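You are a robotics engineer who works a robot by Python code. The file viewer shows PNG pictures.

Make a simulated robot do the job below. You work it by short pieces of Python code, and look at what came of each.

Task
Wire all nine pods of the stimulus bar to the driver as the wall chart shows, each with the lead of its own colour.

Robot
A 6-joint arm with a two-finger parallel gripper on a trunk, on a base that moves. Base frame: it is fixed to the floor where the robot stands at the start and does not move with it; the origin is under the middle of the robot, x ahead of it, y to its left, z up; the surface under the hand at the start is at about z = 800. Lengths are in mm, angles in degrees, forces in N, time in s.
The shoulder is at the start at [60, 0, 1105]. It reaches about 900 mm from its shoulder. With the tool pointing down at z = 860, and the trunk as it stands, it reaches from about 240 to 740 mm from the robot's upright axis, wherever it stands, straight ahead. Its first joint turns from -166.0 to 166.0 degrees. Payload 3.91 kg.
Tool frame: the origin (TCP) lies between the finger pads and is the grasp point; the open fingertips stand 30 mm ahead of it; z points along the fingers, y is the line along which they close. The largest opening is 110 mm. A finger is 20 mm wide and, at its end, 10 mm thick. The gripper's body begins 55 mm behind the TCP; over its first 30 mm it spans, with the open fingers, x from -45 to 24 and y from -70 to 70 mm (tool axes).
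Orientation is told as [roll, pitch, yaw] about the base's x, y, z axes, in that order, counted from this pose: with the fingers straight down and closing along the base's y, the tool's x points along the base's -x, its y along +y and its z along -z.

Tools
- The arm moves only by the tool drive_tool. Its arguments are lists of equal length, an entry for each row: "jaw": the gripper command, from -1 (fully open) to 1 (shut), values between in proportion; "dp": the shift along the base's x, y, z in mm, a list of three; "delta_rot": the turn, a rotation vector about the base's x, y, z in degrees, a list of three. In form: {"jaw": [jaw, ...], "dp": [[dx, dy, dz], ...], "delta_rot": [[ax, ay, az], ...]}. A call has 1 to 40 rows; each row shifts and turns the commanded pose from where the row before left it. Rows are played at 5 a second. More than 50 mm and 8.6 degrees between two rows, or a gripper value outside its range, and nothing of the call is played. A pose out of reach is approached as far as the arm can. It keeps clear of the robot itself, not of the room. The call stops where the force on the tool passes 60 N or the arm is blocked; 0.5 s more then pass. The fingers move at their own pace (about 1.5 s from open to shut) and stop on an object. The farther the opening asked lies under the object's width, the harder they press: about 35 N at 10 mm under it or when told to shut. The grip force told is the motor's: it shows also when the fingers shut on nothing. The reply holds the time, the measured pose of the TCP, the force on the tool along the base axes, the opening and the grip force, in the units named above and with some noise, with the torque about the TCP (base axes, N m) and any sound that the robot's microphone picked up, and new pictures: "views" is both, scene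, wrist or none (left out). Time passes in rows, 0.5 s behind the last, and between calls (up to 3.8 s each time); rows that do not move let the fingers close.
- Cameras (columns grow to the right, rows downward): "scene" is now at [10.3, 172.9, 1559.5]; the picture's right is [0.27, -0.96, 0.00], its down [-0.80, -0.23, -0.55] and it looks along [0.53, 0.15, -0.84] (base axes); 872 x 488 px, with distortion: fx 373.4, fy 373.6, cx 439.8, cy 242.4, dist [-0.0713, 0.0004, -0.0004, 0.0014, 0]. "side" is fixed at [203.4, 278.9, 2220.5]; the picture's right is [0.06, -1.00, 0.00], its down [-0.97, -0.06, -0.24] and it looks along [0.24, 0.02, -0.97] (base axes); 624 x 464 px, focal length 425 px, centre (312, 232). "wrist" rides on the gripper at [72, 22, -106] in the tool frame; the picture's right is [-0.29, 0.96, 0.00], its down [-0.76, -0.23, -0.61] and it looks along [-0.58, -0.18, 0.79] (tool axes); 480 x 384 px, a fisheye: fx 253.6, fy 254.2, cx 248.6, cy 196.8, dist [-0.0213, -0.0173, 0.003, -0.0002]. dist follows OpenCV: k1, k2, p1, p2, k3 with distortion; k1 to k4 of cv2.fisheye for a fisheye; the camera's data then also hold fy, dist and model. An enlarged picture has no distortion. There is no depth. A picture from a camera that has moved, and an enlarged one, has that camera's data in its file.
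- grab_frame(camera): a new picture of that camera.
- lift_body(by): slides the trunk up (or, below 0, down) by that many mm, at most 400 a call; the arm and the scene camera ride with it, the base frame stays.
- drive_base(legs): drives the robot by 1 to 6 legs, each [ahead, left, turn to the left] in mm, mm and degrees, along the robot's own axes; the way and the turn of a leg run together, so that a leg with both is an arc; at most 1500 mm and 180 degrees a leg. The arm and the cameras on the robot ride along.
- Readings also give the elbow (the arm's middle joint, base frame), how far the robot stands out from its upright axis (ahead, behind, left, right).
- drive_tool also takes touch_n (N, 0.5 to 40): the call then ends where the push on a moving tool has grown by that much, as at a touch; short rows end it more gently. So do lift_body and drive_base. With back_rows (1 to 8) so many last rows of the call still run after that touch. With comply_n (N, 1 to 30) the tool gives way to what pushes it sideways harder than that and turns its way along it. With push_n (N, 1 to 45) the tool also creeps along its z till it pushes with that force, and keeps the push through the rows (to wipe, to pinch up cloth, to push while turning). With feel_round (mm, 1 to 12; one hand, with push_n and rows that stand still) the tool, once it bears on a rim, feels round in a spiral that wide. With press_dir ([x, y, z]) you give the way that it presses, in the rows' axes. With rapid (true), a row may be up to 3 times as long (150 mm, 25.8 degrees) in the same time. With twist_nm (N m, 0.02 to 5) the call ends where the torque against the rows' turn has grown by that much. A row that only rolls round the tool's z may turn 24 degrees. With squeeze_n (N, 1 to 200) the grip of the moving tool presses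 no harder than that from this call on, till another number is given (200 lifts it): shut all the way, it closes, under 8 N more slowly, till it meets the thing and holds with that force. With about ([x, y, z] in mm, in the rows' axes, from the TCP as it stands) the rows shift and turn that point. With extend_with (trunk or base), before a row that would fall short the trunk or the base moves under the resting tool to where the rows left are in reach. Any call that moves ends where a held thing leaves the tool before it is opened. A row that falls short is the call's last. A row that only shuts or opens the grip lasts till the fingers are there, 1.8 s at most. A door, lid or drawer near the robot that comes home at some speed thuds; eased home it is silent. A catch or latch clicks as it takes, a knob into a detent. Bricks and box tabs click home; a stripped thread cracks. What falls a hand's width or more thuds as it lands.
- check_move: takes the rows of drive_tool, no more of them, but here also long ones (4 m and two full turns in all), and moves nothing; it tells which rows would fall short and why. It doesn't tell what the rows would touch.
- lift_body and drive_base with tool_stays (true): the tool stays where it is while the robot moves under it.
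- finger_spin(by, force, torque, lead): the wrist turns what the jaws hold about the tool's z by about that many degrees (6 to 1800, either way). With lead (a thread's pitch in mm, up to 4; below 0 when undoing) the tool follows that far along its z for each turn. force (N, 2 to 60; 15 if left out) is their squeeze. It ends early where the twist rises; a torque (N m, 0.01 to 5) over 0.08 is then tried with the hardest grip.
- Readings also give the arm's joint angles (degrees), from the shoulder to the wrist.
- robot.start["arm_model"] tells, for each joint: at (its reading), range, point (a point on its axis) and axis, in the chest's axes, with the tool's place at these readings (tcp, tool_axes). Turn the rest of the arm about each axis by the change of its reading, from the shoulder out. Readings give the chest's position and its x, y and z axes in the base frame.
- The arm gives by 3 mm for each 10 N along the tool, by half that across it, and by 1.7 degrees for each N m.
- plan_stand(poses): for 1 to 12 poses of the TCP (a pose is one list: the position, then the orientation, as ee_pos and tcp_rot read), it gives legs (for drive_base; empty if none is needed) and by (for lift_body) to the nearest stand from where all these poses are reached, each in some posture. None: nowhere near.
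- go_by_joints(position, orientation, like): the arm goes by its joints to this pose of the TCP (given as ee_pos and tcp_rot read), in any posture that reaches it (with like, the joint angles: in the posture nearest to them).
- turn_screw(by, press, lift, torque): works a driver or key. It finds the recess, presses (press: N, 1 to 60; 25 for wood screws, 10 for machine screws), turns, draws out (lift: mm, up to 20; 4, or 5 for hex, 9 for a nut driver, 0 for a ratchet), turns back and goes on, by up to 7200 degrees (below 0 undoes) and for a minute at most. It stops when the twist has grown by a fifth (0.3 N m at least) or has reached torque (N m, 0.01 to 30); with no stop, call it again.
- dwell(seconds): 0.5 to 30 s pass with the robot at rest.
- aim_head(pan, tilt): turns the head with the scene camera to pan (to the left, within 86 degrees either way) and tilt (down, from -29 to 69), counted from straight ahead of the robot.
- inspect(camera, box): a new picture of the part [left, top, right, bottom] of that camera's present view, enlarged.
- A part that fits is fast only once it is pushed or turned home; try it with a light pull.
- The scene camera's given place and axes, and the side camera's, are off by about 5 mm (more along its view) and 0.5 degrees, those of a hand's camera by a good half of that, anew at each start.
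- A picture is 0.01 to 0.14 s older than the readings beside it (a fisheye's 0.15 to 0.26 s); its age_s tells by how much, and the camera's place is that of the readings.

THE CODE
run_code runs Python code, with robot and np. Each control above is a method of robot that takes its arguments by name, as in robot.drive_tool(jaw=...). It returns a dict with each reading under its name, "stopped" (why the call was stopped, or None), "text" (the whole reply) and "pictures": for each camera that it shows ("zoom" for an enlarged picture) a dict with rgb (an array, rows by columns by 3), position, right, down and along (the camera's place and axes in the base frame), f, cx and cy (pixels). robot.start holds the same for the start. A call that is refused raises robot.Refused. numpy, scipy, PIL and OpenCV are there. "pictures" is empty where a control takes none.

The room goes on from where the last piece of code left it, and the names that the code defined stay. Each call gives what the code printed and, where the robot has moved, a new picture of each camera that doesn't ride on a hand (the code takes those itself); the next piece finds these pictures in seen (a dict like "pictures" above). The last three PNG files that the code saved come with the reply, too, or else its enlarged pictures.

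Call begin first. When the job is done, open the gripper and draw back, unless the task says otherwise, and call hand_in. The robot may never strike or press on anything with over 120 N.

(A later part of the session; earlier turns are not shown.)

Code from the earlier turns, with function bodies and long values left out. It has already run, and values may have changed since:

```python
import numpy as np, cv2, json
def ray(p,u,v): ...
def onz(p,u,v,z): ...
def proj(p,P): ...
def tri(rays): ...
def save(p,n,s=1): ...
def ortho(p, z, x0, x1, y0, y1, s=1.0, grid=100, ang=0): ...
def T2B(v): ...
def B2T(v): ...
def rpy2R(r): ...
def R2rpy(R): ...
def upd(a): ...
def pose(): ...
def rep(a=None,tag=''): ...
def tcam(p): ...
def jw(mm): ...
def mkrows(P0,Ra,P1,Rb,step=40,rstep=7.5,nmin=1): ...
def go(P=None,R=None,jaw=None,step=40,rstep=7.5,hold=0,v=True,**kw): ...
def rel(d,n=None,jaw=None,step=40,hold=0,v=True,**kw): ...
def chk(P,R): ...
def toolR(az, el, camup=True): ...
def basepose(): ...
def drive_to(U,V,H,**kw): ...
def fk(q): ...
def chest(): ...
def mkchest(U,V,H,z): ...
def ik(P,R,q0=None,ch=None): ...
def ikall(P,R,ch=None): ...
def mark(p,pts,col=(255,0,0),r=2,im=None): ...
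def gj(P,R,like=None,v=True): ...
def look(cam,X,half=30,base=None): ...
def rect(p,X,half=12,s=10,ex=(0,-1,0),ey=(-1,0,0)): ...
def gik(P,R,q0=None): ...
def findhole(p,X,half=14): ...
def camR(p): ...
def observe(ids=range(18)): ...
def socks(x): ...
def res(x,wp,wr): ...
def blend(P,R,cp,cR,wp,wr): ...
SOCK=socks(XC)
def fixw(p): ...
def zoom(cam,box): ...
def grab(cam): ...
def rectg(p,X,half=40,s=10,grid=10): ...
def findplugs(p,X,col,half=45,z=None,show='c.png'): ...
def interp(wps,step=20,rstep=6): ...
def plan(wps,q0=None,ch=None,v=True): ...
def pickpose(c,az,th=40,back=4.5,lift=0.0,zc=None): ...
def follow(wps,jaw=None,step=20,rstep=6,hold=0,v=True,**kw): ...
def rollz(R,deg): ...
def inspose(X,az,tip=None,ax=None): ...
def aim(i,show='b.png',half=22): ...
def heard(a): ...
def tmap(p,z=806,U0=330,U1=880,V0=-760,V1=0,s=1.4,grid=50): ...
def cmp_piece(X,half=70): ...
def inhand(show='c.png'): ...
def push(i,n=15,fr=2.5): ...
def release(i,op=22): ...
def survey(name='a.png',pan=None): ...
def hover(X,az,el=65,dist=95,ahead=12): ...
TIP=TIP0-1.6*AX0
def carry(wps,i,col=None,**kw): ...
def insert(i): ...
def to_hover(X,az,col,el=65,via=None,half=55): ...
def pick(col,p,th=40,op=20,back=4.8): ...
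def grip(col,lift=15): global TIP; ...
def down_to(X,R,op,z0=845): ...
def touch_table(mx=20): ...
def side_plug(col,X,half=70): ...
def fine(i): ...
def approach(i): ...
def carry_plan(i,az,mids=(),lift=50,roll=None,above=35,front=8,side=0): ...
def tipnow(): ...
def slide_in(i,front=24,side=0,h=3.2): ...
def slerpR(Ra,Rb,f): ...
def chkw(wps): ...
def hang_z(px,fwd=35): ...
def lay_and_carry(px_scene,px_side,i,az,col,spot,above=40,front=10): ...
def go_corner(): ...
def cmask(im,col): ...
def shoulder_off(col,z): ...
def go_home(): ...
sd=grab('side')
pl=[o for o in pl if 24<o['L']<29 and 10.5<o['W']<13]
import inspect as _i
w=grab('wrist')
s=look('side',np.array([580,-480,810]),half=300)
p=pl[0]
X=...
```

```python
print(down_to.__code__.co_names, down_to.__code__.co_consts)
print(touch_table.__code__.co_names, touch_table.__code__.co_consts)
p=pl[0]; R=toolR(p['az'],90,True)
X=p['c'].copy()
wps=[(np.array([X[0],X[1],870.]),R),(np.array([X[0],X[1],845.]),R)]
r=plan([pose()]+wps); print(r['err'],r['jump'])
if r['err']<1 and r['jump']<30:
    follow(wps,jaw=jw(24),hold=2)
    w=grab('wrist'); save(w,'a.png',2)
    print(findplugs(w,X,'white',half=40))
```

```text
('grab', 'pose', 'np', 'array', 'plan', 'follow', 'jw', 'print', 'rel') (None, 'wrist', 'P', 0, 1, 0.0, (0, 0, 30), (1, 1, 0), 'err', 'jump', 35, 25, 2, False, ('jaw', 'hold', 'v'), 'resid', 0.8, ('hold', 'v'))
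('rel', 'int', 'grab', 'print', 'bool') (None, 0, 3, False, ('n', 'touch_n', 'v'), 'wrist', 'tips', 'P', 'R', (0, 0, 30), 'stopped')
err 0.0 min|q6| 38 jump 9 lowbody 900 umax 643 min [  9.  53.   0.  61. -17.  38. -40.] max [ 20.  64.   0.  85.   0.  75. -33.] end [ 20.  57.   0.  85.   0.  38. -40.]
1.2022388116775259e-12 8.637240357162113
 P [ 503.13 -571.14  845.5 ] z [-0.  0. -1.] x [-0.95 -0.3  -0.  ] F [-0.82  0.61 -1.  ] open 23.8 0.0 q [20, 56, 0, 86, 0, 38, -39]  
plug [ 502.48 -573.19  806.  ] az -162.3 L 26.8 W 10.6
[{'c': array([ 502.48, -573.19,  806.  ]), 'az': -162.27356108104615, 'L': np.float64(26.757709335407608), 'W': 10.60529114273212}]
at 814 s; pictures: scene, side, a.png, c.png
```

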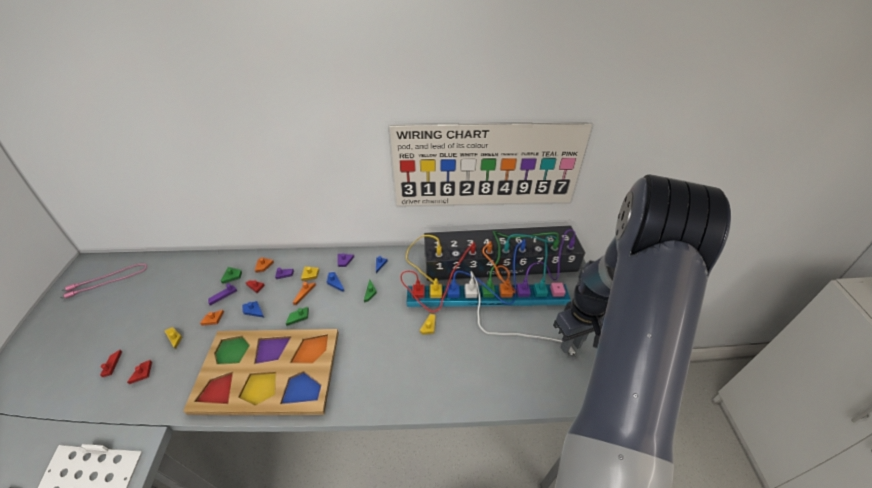

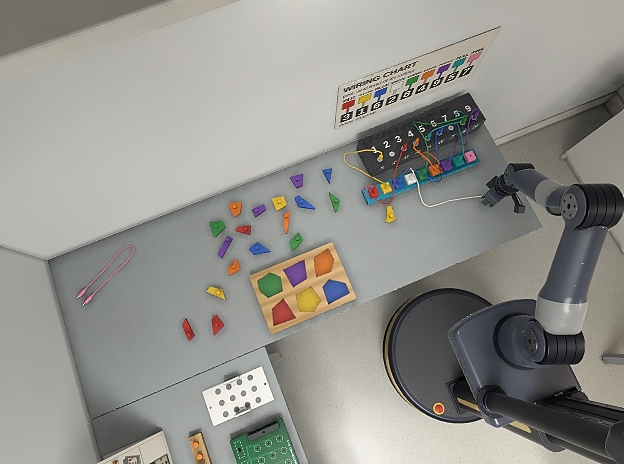

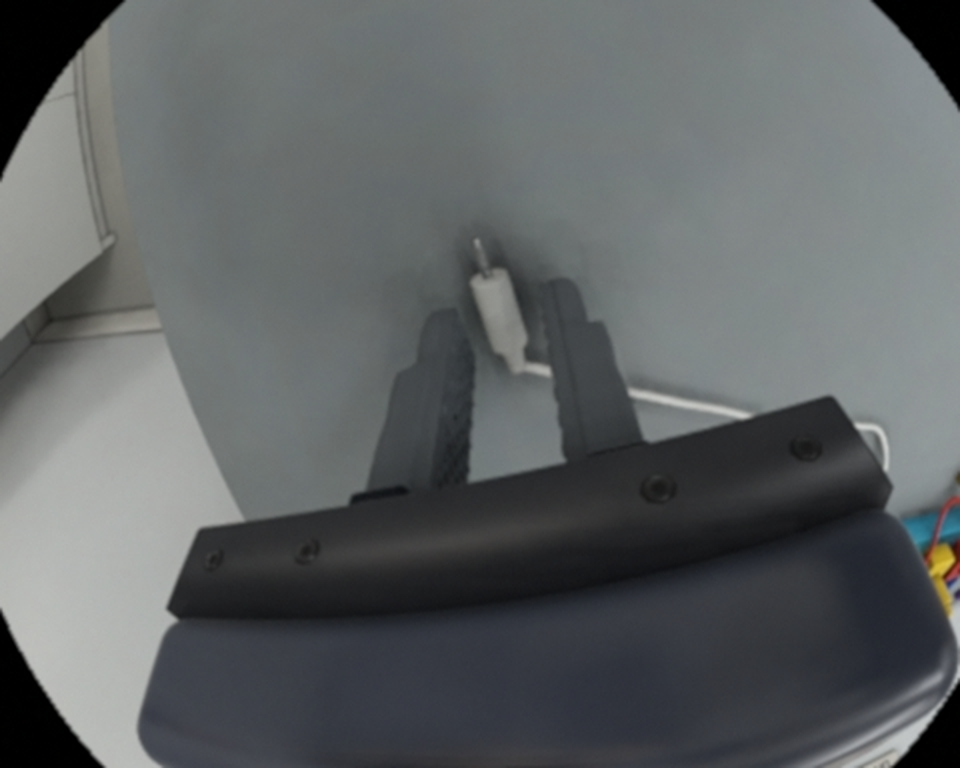

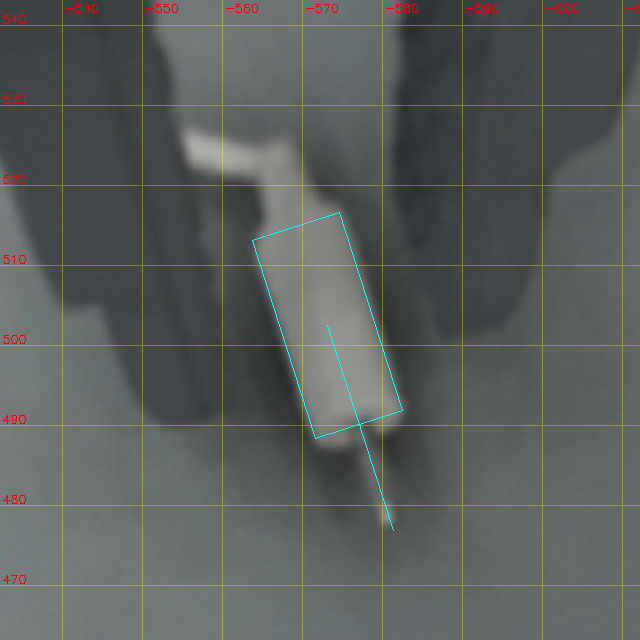

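```python
P,R=pose()
rel([502.5-P[0],-573.0-P[1],-6],n=1,hold=1)
touch_table(12)
rel([0,0,1.5],n=1,hold=1,v=False)
rel([0,0,0],n=1,jaw=jw(4),hold=5,squeeze_n=15)
P,R=pose(); z0=P[2]
R2=toolR(-155,90,True)
follow([(P+[0,0,5],R),(np.array([440,-535,z0+5]),R2),(np.array([440,-535,z0+0.5]),R2)],step=12,hold=2)
w=grab('wrist'); save(w,'a.png',2)
```

```text
P [ 503.54 -574.    839.6 ] z [-0.  0. -1.] x [-0.95 -0.3  -0.  ] F [-0.26 -0.32  0.1 ] open 23.8 0.1 q [20, 57, 0, 85, 0, 38, -40]  
tips [ 502.06 -573.51  799.9 ] True
 P [ 501.26 -574.13  831.9 ] z [-0.  0. -1.] x [-0.95 -0.3  -0.  ] F [ 0.49 -0.12 -0.4 ] open 10.9 14.1 q [20, 58, 0, 85, 0, 37, -40]  
 P [ 441.34 -531.81  833.1 ] z [-0. -0. -1.] x [-0.91 -0.42  0.  ] F [ 0.54 -0.26 -1.1 ] open 10.9 14.2 q [18, 53, 0, 100, 0, 27, -44]
at 823 s; pictures: scene, side, a.png
```

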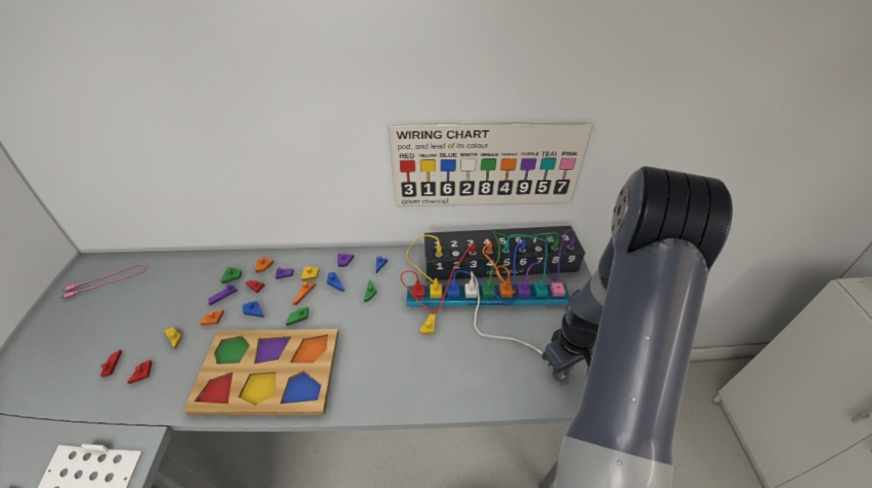

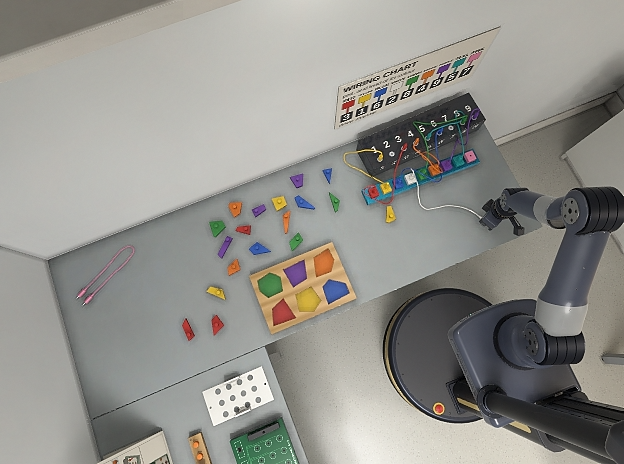

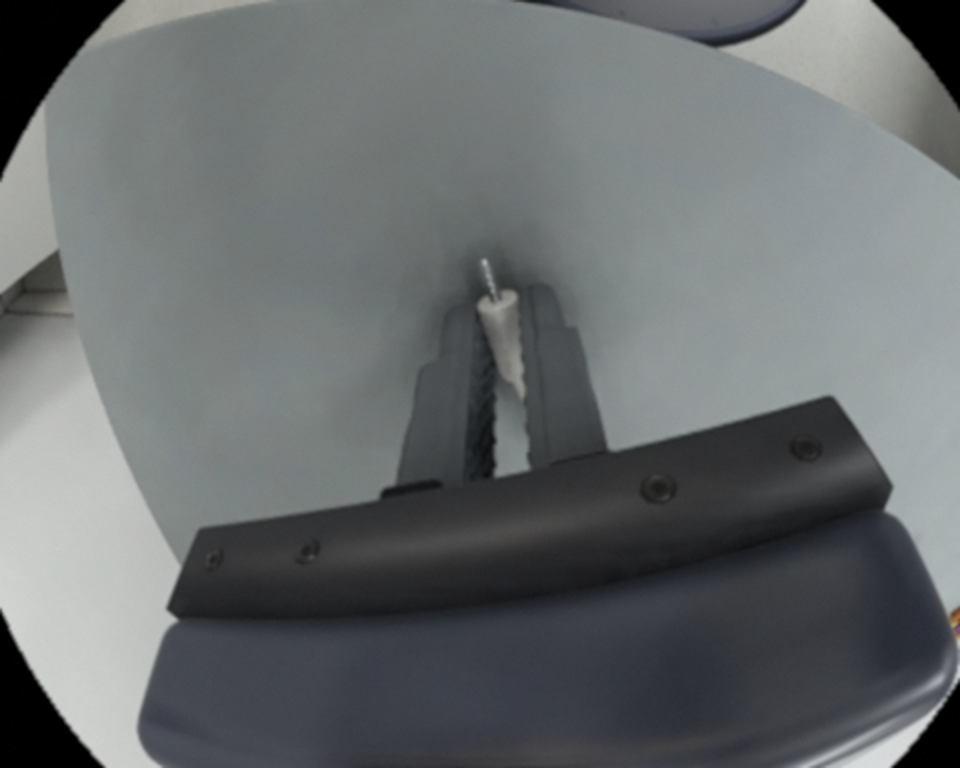

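```python
rel([0,0,-0.8],n=1,hold=1,v=False)
rel([0,0,0],n=1,jaw=jw(22),hold=4,squeeze_n=200)
rel([0,0,35],step=15,hold=1)
pl=to_hover(np.array([441,-532,806.]),-155,'white')
pl=[p for p in pl if 24<p['L']<29 and 10<p['W']<13]; print(pl)
```

```text
P [ 441.65 -531.4   831.7 ] z [-0. -0. -1.] x [-0.91 -0.42  0.  ] F [-0.5   0.35 -0.1 ] open 21.9 0.1 q [18, 53, 0, 100, 0, 27, -44]  
 P [ 442.68 -531.78  866.3 ] z [-0. -0. -1.] x [-0.91 -0.42  0.  ] F [ 0.13  0.05 -0.5 ] open 21.9 0.1 q [18, 48, 0, 101, 0, 32, -45]  
err 0.0 min|q6| 32 jump 10 lowbody 921 umax 578 min [  7.  47.   0.  77. -15.  32. -44.] max [ 18.  56.   0. 100.  -0.  73. -25.] end [  7.  56.   0.  77. -15.  68. -25.]
plug [ 442.37 -531.    806.  ] az -153.6 L 25.3 W 10.5
[{'c': array([ 442.37, -531.  ,  806.  ]), 'az': -153.6110728647621, 'L': np.float64(25.293347210078387), 'W': 10.510644735438994}]
at 828 s; pictures: scene, side, a.png, c.png
```

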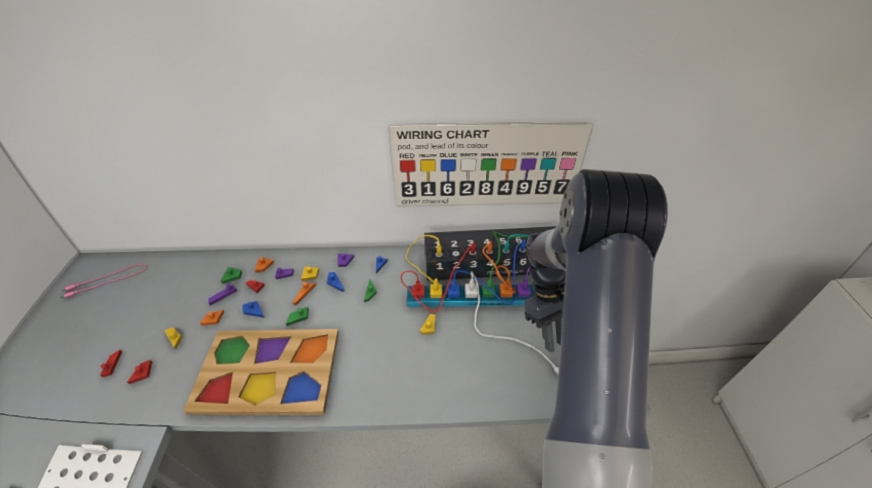

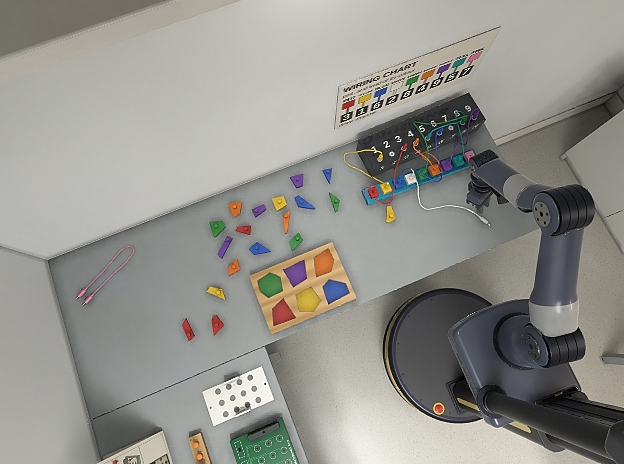

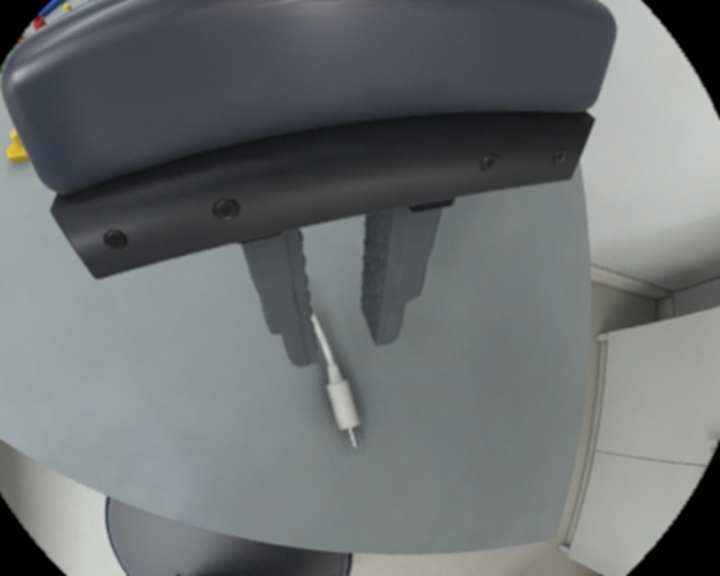

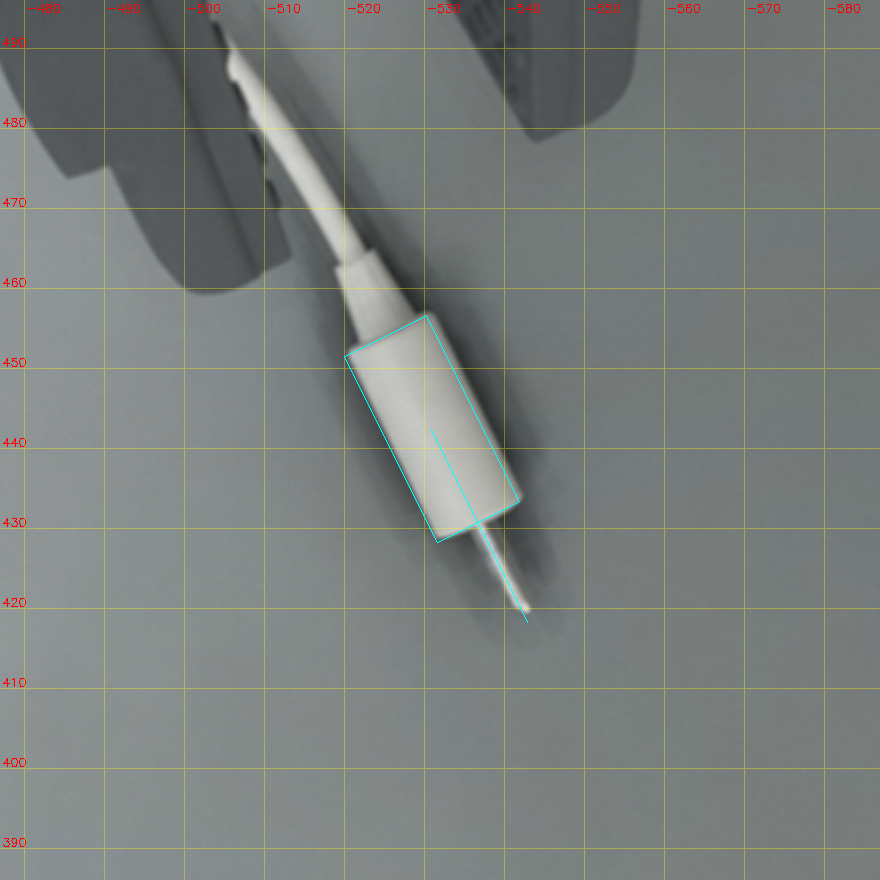

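```python
ok=pick('white',pl[0]) and grip('white')
print(ok,TIP)
if ok:
    wps,r=carry_plan(10,-18,lift=35,mids=[(540,-470,930),(640,-370,975)],above=40,front=15)
    for P,R in wps: print(np.round(P),np.round(R[:,2],2),np.round(P+R@TIP))
```

```text
err 0.0 min|q6| 68 jump 5 lowbody 848 umax 580 min [  4.  57.   0.  65. -24.  68. -26.] max [  7.  73.   0.  77. -15.  89. -21.] end [  4.  73.   0.  65. -24.  87. -21.]
resid [  0.47  -0.87 -18.03]
corner [ 446.19 -528.19  800.03] True off -0.05
 P [ 461.79 -519.84  842.3 ] z [-0.69 -0.34 -0.64] x [-0.58 -0.29  0.76] F [-0.09  0.04  0.2 ] open 10.7 34.8 q [4, 72, 0, 66, -24, 87, -21]  
held off 1.05
True [15.17  0.4  50.7 ]
err 0.0 min|q6| 26 jump 11 lowbody 847 umax 776 min [-15.  46.   0.  62. -48.  26. -22.] max [  4.  72.   0.  79. -11.  90.  70.] end [-15.  64.   0.  62. -48.  26.  70.]
[ 462. -520.  877.] [-0.69 -0.34 -0.64] [ 418. -541.  856.]
[ 528. -477.  922.] [-0.36 -0.22 -0.91] [ 496. -491.  882.]
[ 540. -470.  930.] [-0.3  -0.2  -0.93] [ 511. -482.  888.]
[ 591. -419.  953.] [ 0.06 -0.16 -0.99] [ 578. -427.  902.]
[ 640. -370.  975.] [ 0.39 -0.16 -0.9 ] [ 646. -376.  923.]
[ 655. -360.  974.] [ 0.47 -0.17 -0.87] [ 666. -365.  922.]
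[ 729. -308.  967.] [ 0.61 -0.2  -0.77] [ 749. -314.  918.]
at 835 s; pictures: scene, side, b.png
```

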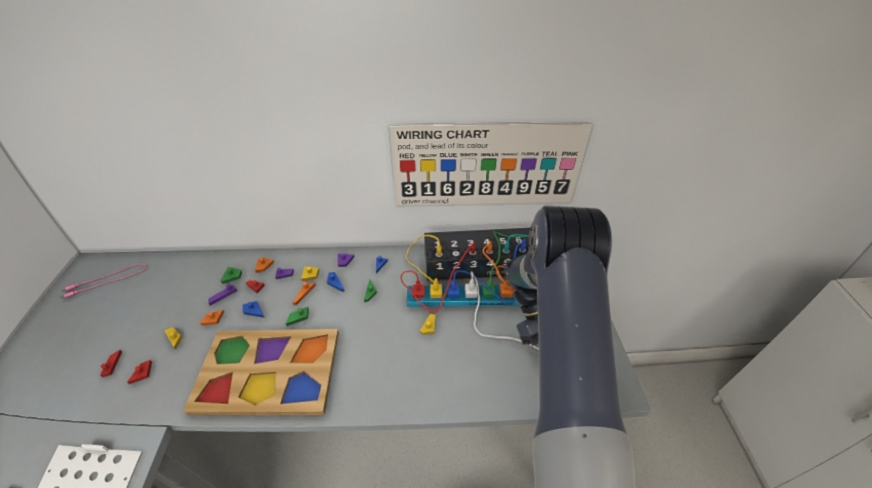

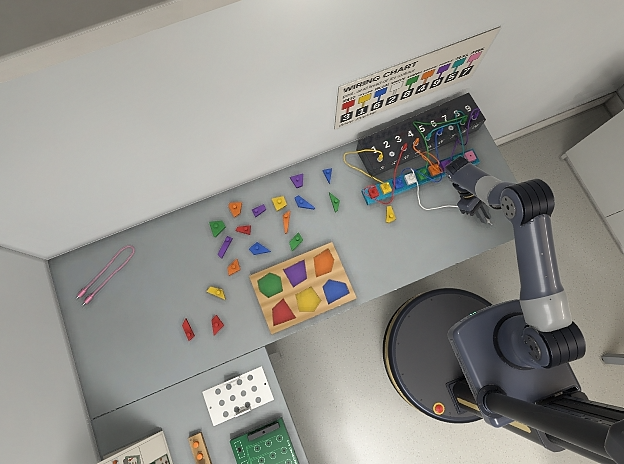

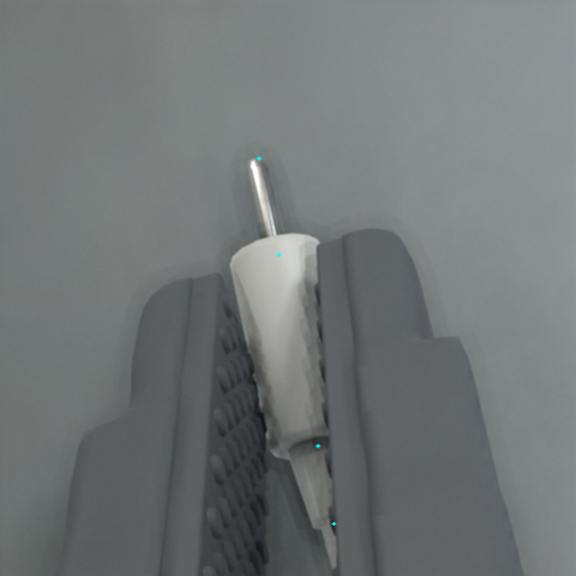

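```python
wps,r=carry_plan(10,-18,lift=35,mids=[(540,-470,940),(640,-380,995)],above=45,front=15)
if r['err']<1 and r['jump']<30:
    carry(wps,10,'white')
    survey('c.png')
```

```text
err 0.0 min|q6| 26 jump 12 lowbody 847 umax 776 min [-15.  44.   0.  62. -48.  26. -22.] max [  4.  72.   0.  78. -11.  90.  70.] end [-15.  64.   0.  62. -48.  26.  70.]
 P [ 727.29 -307.68  973.  ] z [ 0.61 -0.2  -0.77] x [-0.73  0.23 -0.64] F [ 0.78 -0.92  0.2 ] open 10.7 35.1 q [-15, 56, 0, 67, -44, 29, 65]  
shoulder 1.05
hole [ 764.56 -314.89  879.68] 0.95 tip [ 747.5  -313.88  923.9 ] off [ 17.07  -1.01 -44.21] ax [-0. -0. -1.]
at 843 s; pictures: scene, side, b.png, c.png
```

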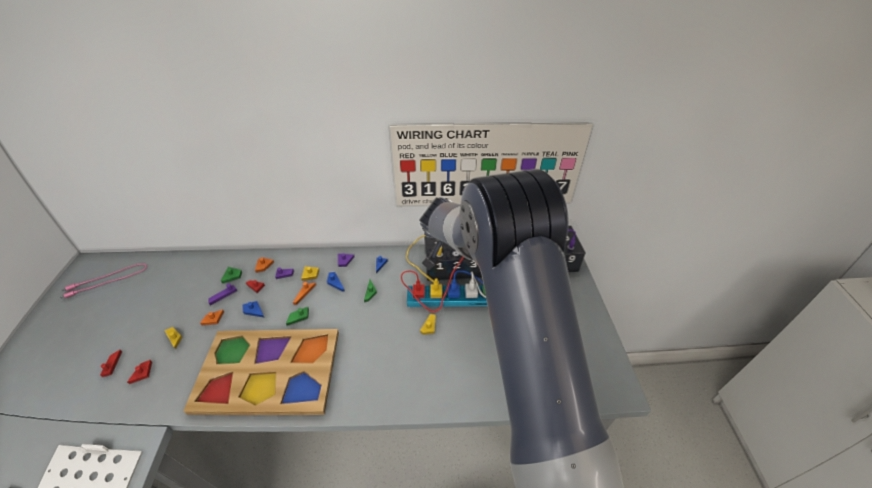

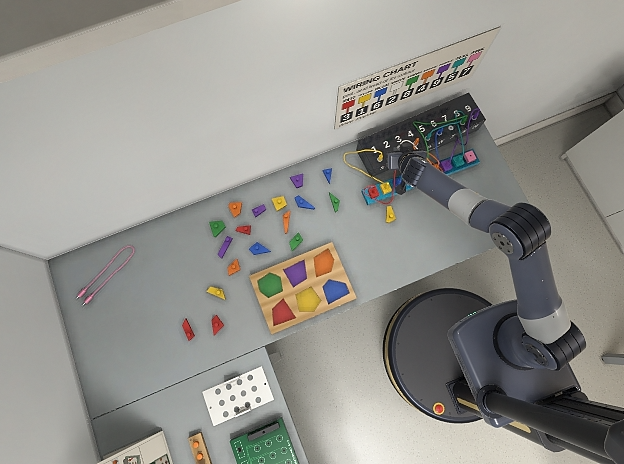

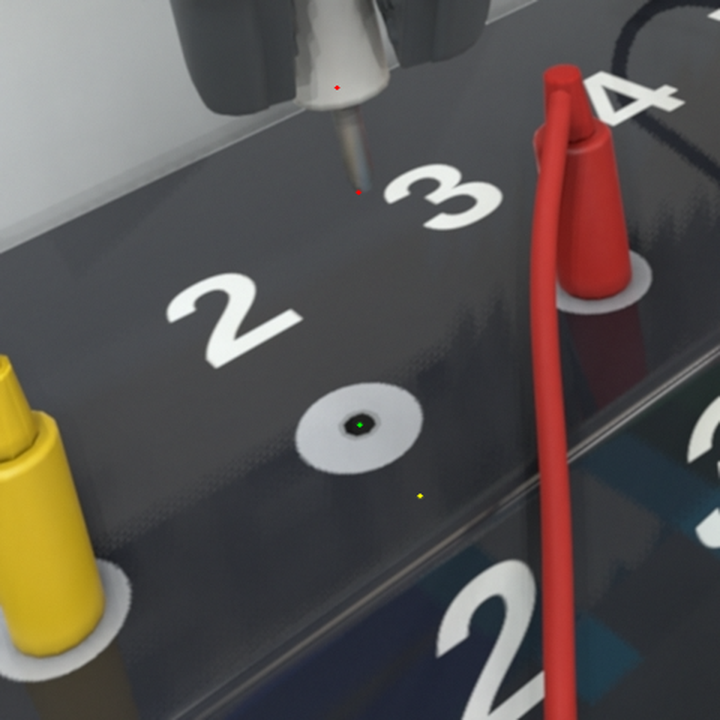

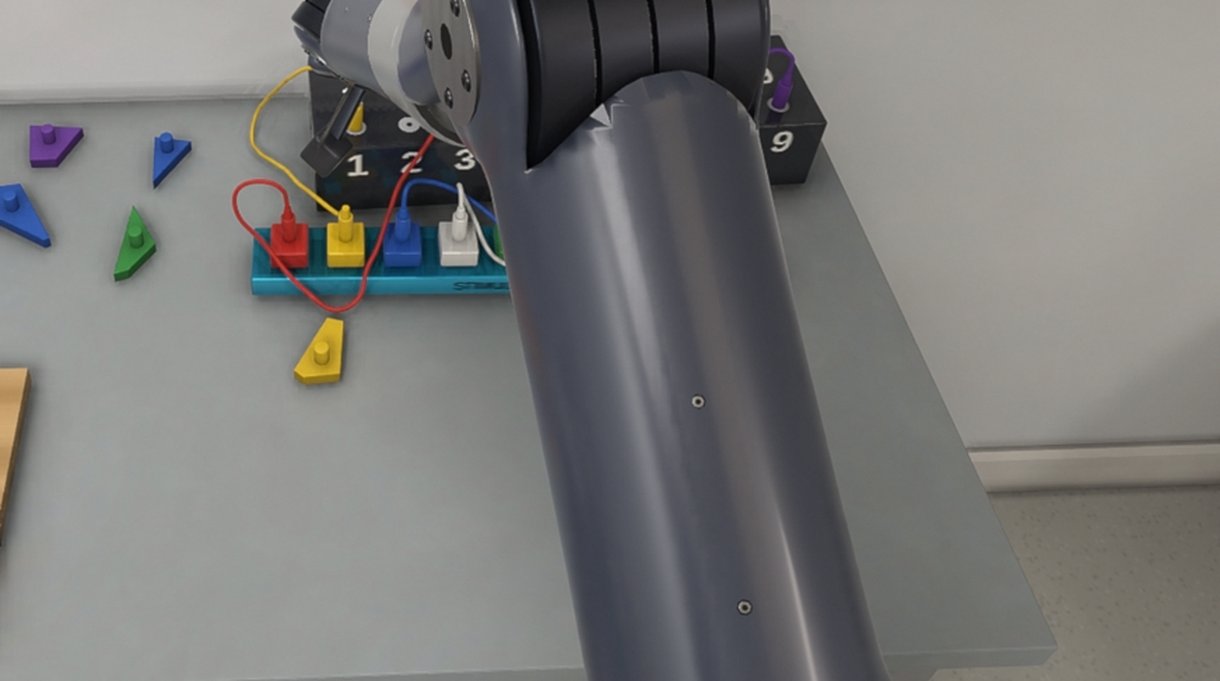

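```python
approach(10)
w=grab('wrist'); save(w,'a.png',2)
```

```text
hole [ 764.56 -314.89  879.68] 0.95 tip [ 747.5  -313.88  923.9 ] off [ 17.07  -1.01 -44.21] ax [-0. -0. -1.]
hole [ 763.77 -314.54  878.67] 0.96 tip [ 763.98 -316.34  883.91] off [-0.21  1.8  -5.24] ax [-0. -0. -1.]
hole [ 764.16 -314.04  878.93] 0.95 tip [ 764.71 -314.08  881.92] off [-0.55  0.04 -2.99] ax [-0. -0. -1.]
at 846 s; pictures: scene, side, a.png
```

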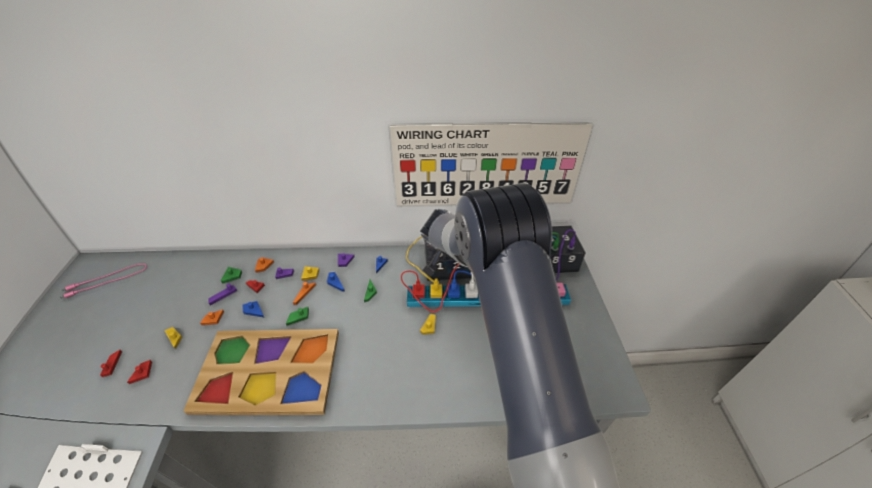

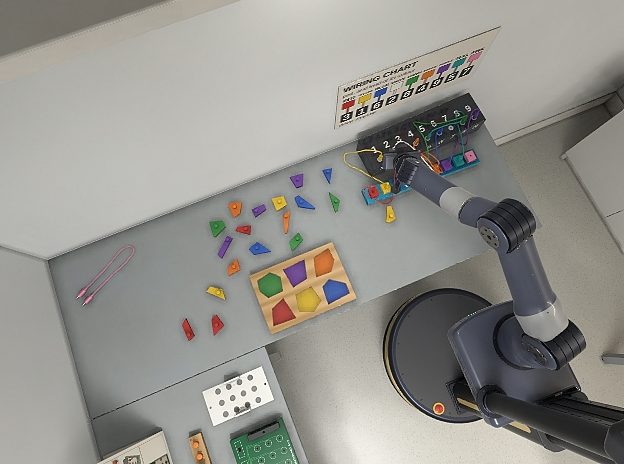

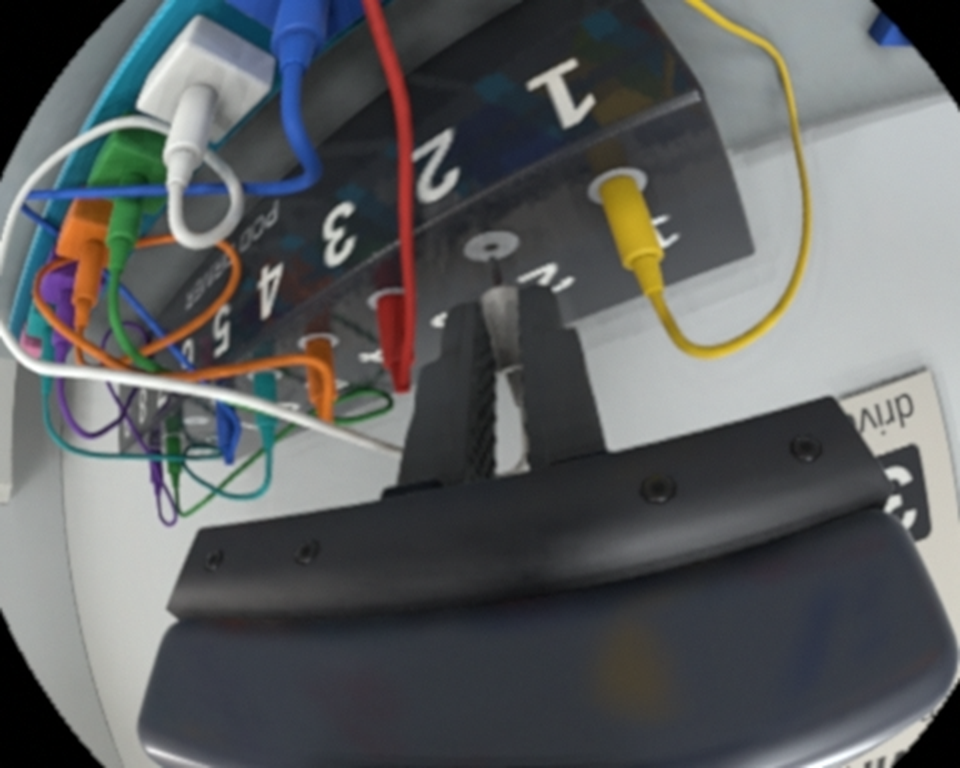

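```python
res=push(10); print(res)
w=grab('wrist'); save(w,'a.png',2)
```

```text
['mean force: [-1.03, -0.16, 5.87]', 'the tool went since the first touch: [-1.4, -0.6, -6.9]', 'heard: snap'] stopped in row 3: it sank and bears again, or is held from two sides; the commanded pose is now the measured one
depth [-0.63 -0.02 12.96] ax [ 0.04 -0.01 -1.  ] F [-2.7, -0.2, 2.0]
True
at 850 s; pictures: scene, side, b.png, a.png
```

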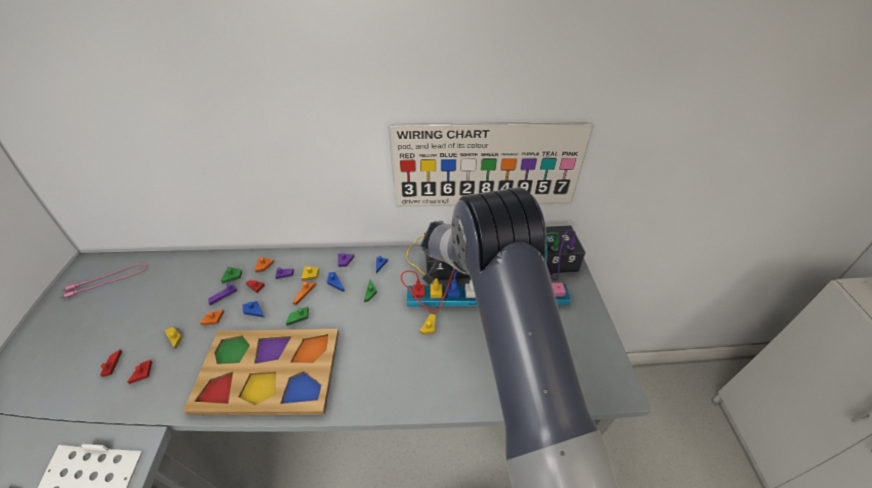

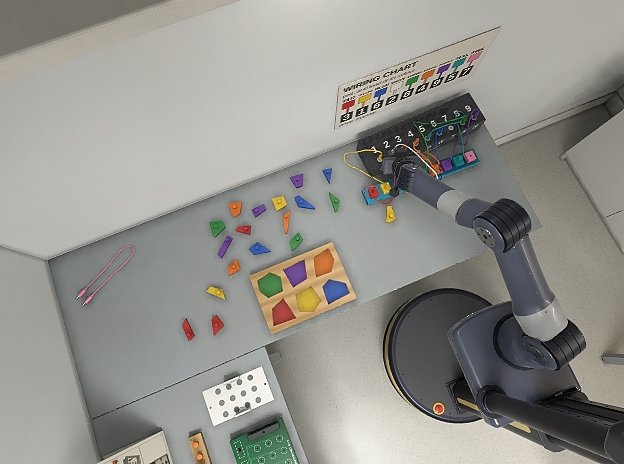

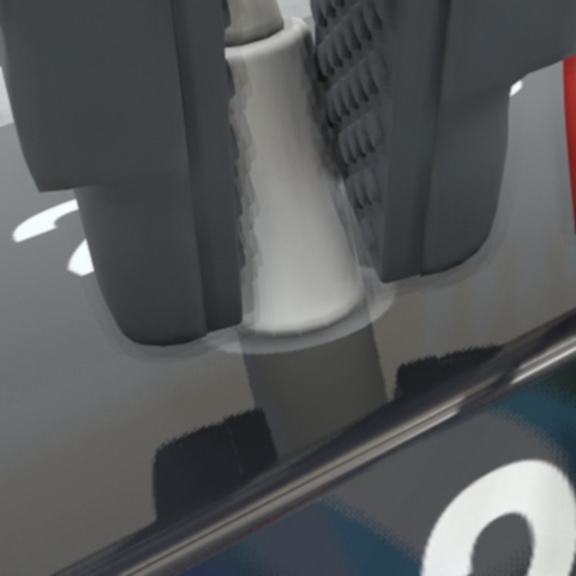

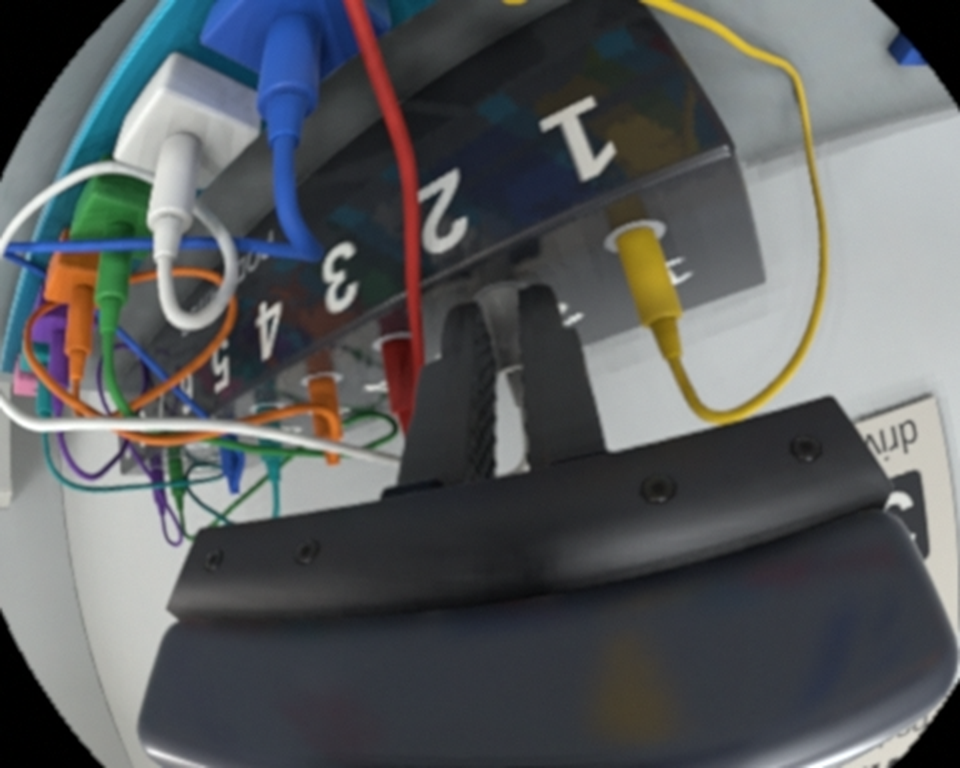

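```python
release(10)
w=grab('wrist'); save(w,'a.png',2)
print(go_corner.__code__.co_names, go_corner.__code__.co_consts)
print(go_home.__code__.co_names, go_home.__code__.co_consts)
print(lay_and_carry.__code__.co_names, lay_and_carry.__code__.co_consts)
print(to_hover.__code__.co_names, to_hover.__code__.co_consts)
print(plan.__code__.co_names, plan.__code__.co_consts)
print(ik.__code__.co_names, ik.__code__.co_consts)
```

```text
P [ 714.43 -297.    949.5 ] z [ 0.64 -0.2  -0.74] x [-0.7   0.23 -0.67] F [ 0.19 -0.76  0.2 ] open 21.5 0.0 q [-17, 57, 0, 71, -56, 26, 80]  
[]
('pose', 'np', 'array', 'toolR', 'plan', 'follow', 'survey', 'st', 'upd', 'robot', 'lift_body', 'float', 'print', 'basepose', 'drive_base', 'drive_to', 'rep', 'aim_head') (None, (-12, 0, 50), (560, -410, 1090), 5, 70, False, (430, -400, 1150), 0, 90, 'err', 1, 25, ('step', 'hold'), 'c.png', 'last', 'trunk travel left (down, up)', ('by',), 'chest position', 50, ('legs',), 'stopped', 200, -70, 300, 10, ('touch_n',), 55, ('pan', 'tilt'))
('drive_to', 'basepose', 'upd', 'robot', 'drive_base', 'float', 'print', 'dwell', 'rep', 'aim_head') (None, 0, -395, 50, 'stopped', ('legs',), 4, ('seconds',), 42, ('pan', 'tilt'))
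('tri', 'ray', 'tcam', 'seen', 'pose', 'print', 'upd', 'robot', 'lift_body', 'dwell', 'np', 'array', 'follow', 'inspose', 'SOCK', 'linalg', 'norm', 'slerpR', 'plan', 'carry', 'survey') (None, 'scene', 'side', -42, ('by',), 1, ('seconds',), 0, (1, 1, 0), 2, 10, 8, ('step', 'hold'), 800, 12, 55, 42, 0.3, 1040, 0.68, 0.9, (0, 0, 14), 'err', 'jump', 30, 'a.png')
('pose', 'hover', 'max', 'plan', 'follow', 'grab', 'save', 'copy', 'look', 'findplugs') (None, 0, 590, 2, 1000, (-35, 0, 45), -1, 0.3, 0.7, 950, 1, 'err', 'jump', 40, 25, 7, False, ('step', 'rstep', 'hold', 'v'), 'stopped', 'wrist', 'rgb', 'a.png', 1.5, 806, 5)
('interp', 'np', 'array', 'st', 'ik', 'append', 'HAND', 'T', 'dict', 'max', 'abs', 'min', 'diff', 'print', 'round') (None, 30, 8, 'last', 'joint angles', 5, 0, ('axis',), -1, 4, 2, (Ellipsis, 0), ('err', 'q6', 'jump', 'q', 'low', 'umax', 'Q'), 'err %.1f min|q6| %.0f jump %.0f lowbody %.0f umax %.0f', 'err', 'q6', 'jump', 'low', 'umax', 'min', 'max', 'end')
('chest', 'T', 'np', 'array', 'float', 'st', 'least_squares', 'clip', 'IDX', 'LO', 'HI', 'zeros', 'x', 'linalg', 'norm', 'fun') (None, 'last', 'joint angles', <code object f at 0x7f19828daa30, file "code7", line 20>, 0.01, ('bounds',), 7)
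at 853 s; pictures: scene, side, c.png, a.png
```

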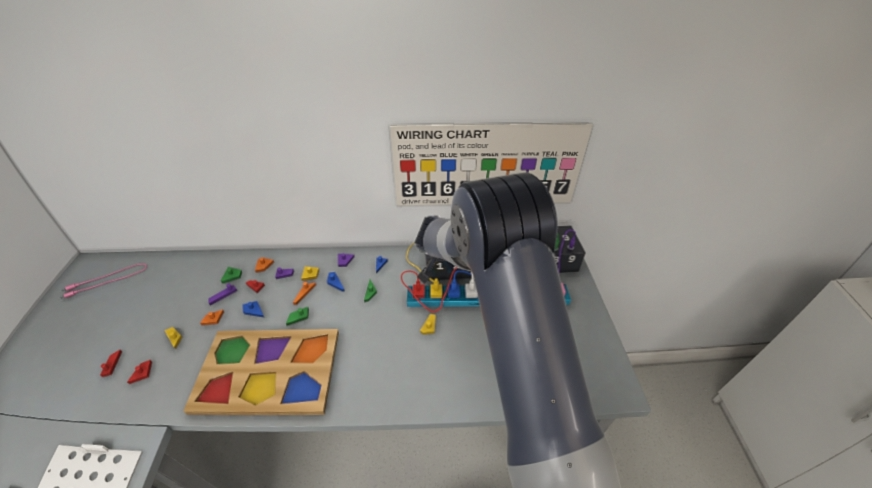

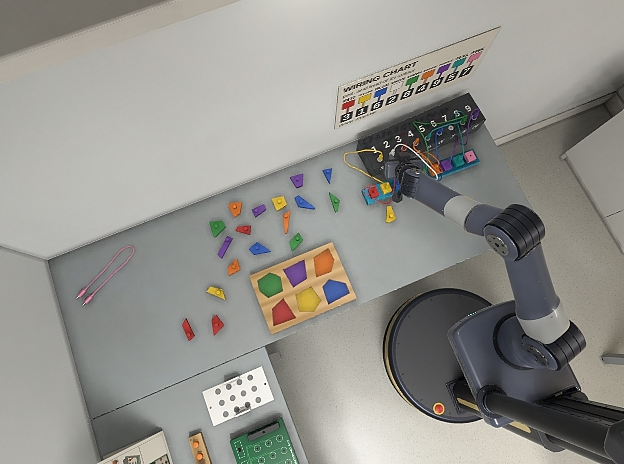

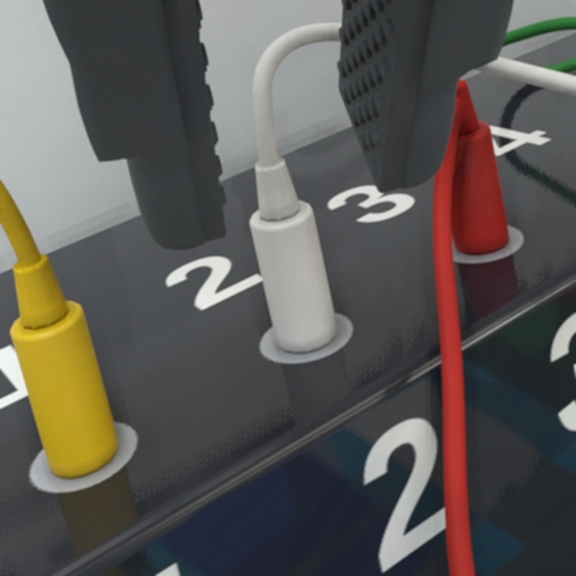

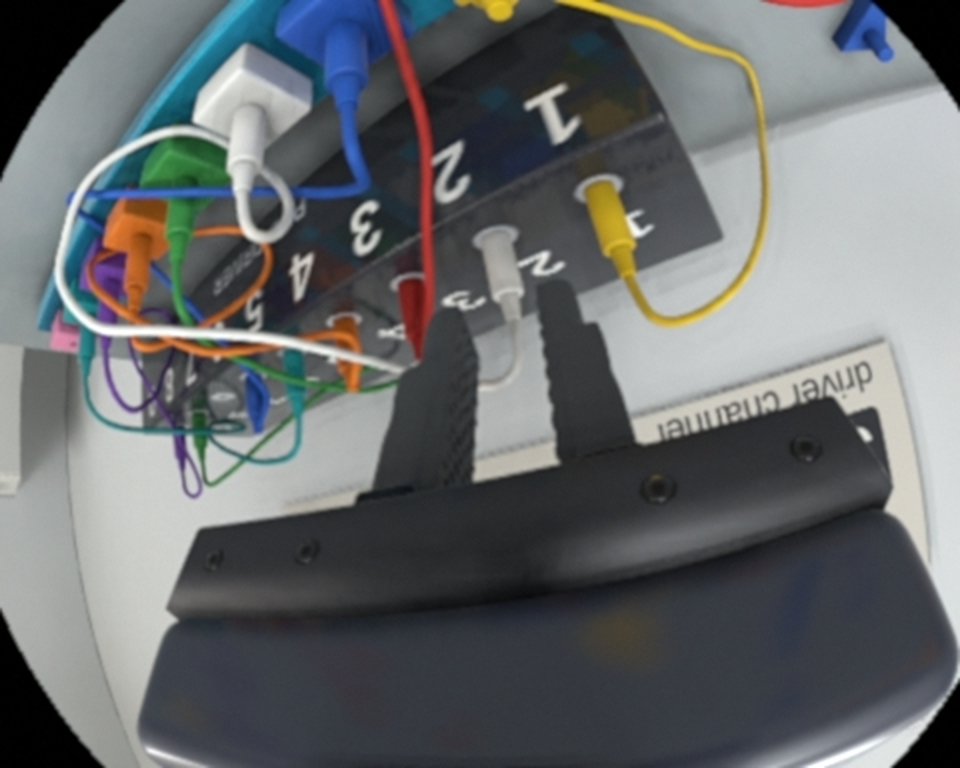

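```python
rel([-14,6,22],step=12,hold=1)
r=go_corner(); print(r)
print(basepose())
```

```text
P [ 699.66 -291.51  973.  ] z [ 0.64 -0.2  -0.74] x [-0.7   0.23 -0.67] F [ 0.09 -0.27  0.3 ] open 21.5 0.1 q [-18, 53, 0, 74, -55, 27, 79]  
err 0.0 min|q6| 27 jump 14 lowbody 991 umax 732 min [-18.  12.   0.  74. -55.  27. -10.] max [ 1. 53.  0. 93.  4. 76. 79.] end [-1. 12.  0. 93.  0. 76. -1.]
 P [ 431.96 -397.71 1149.7 ] z [ 0. -0. -1.] x [-1.  0. -0.] F [ 0.1  -0.71 -1.  ] open 21.5 0.1 q [-2, 12, 0, 92, 0, 76, 0]  
[174.9, -354.9, 1147.8]
(array([   5.37, -394.77]), 50.7) None
base (array([198.3 , -70.65]), 50.2) None
base (array([303.4 ,   7.07]), 50.400000000000006) None
 P [ 569.87  340.65 1191.4 ] z [ 0.  0. -1.] x [-0.62 -0.78 -0.  ] F [-0.4   0.08  0.2 ] open 21.5 0.1 q [-2, 12, 0, 92, 0, 75, 0]  
None
(array([303.36,   6.98]), 50.400000000000006)
at 869 s; pictures: scene, side, c.png
```

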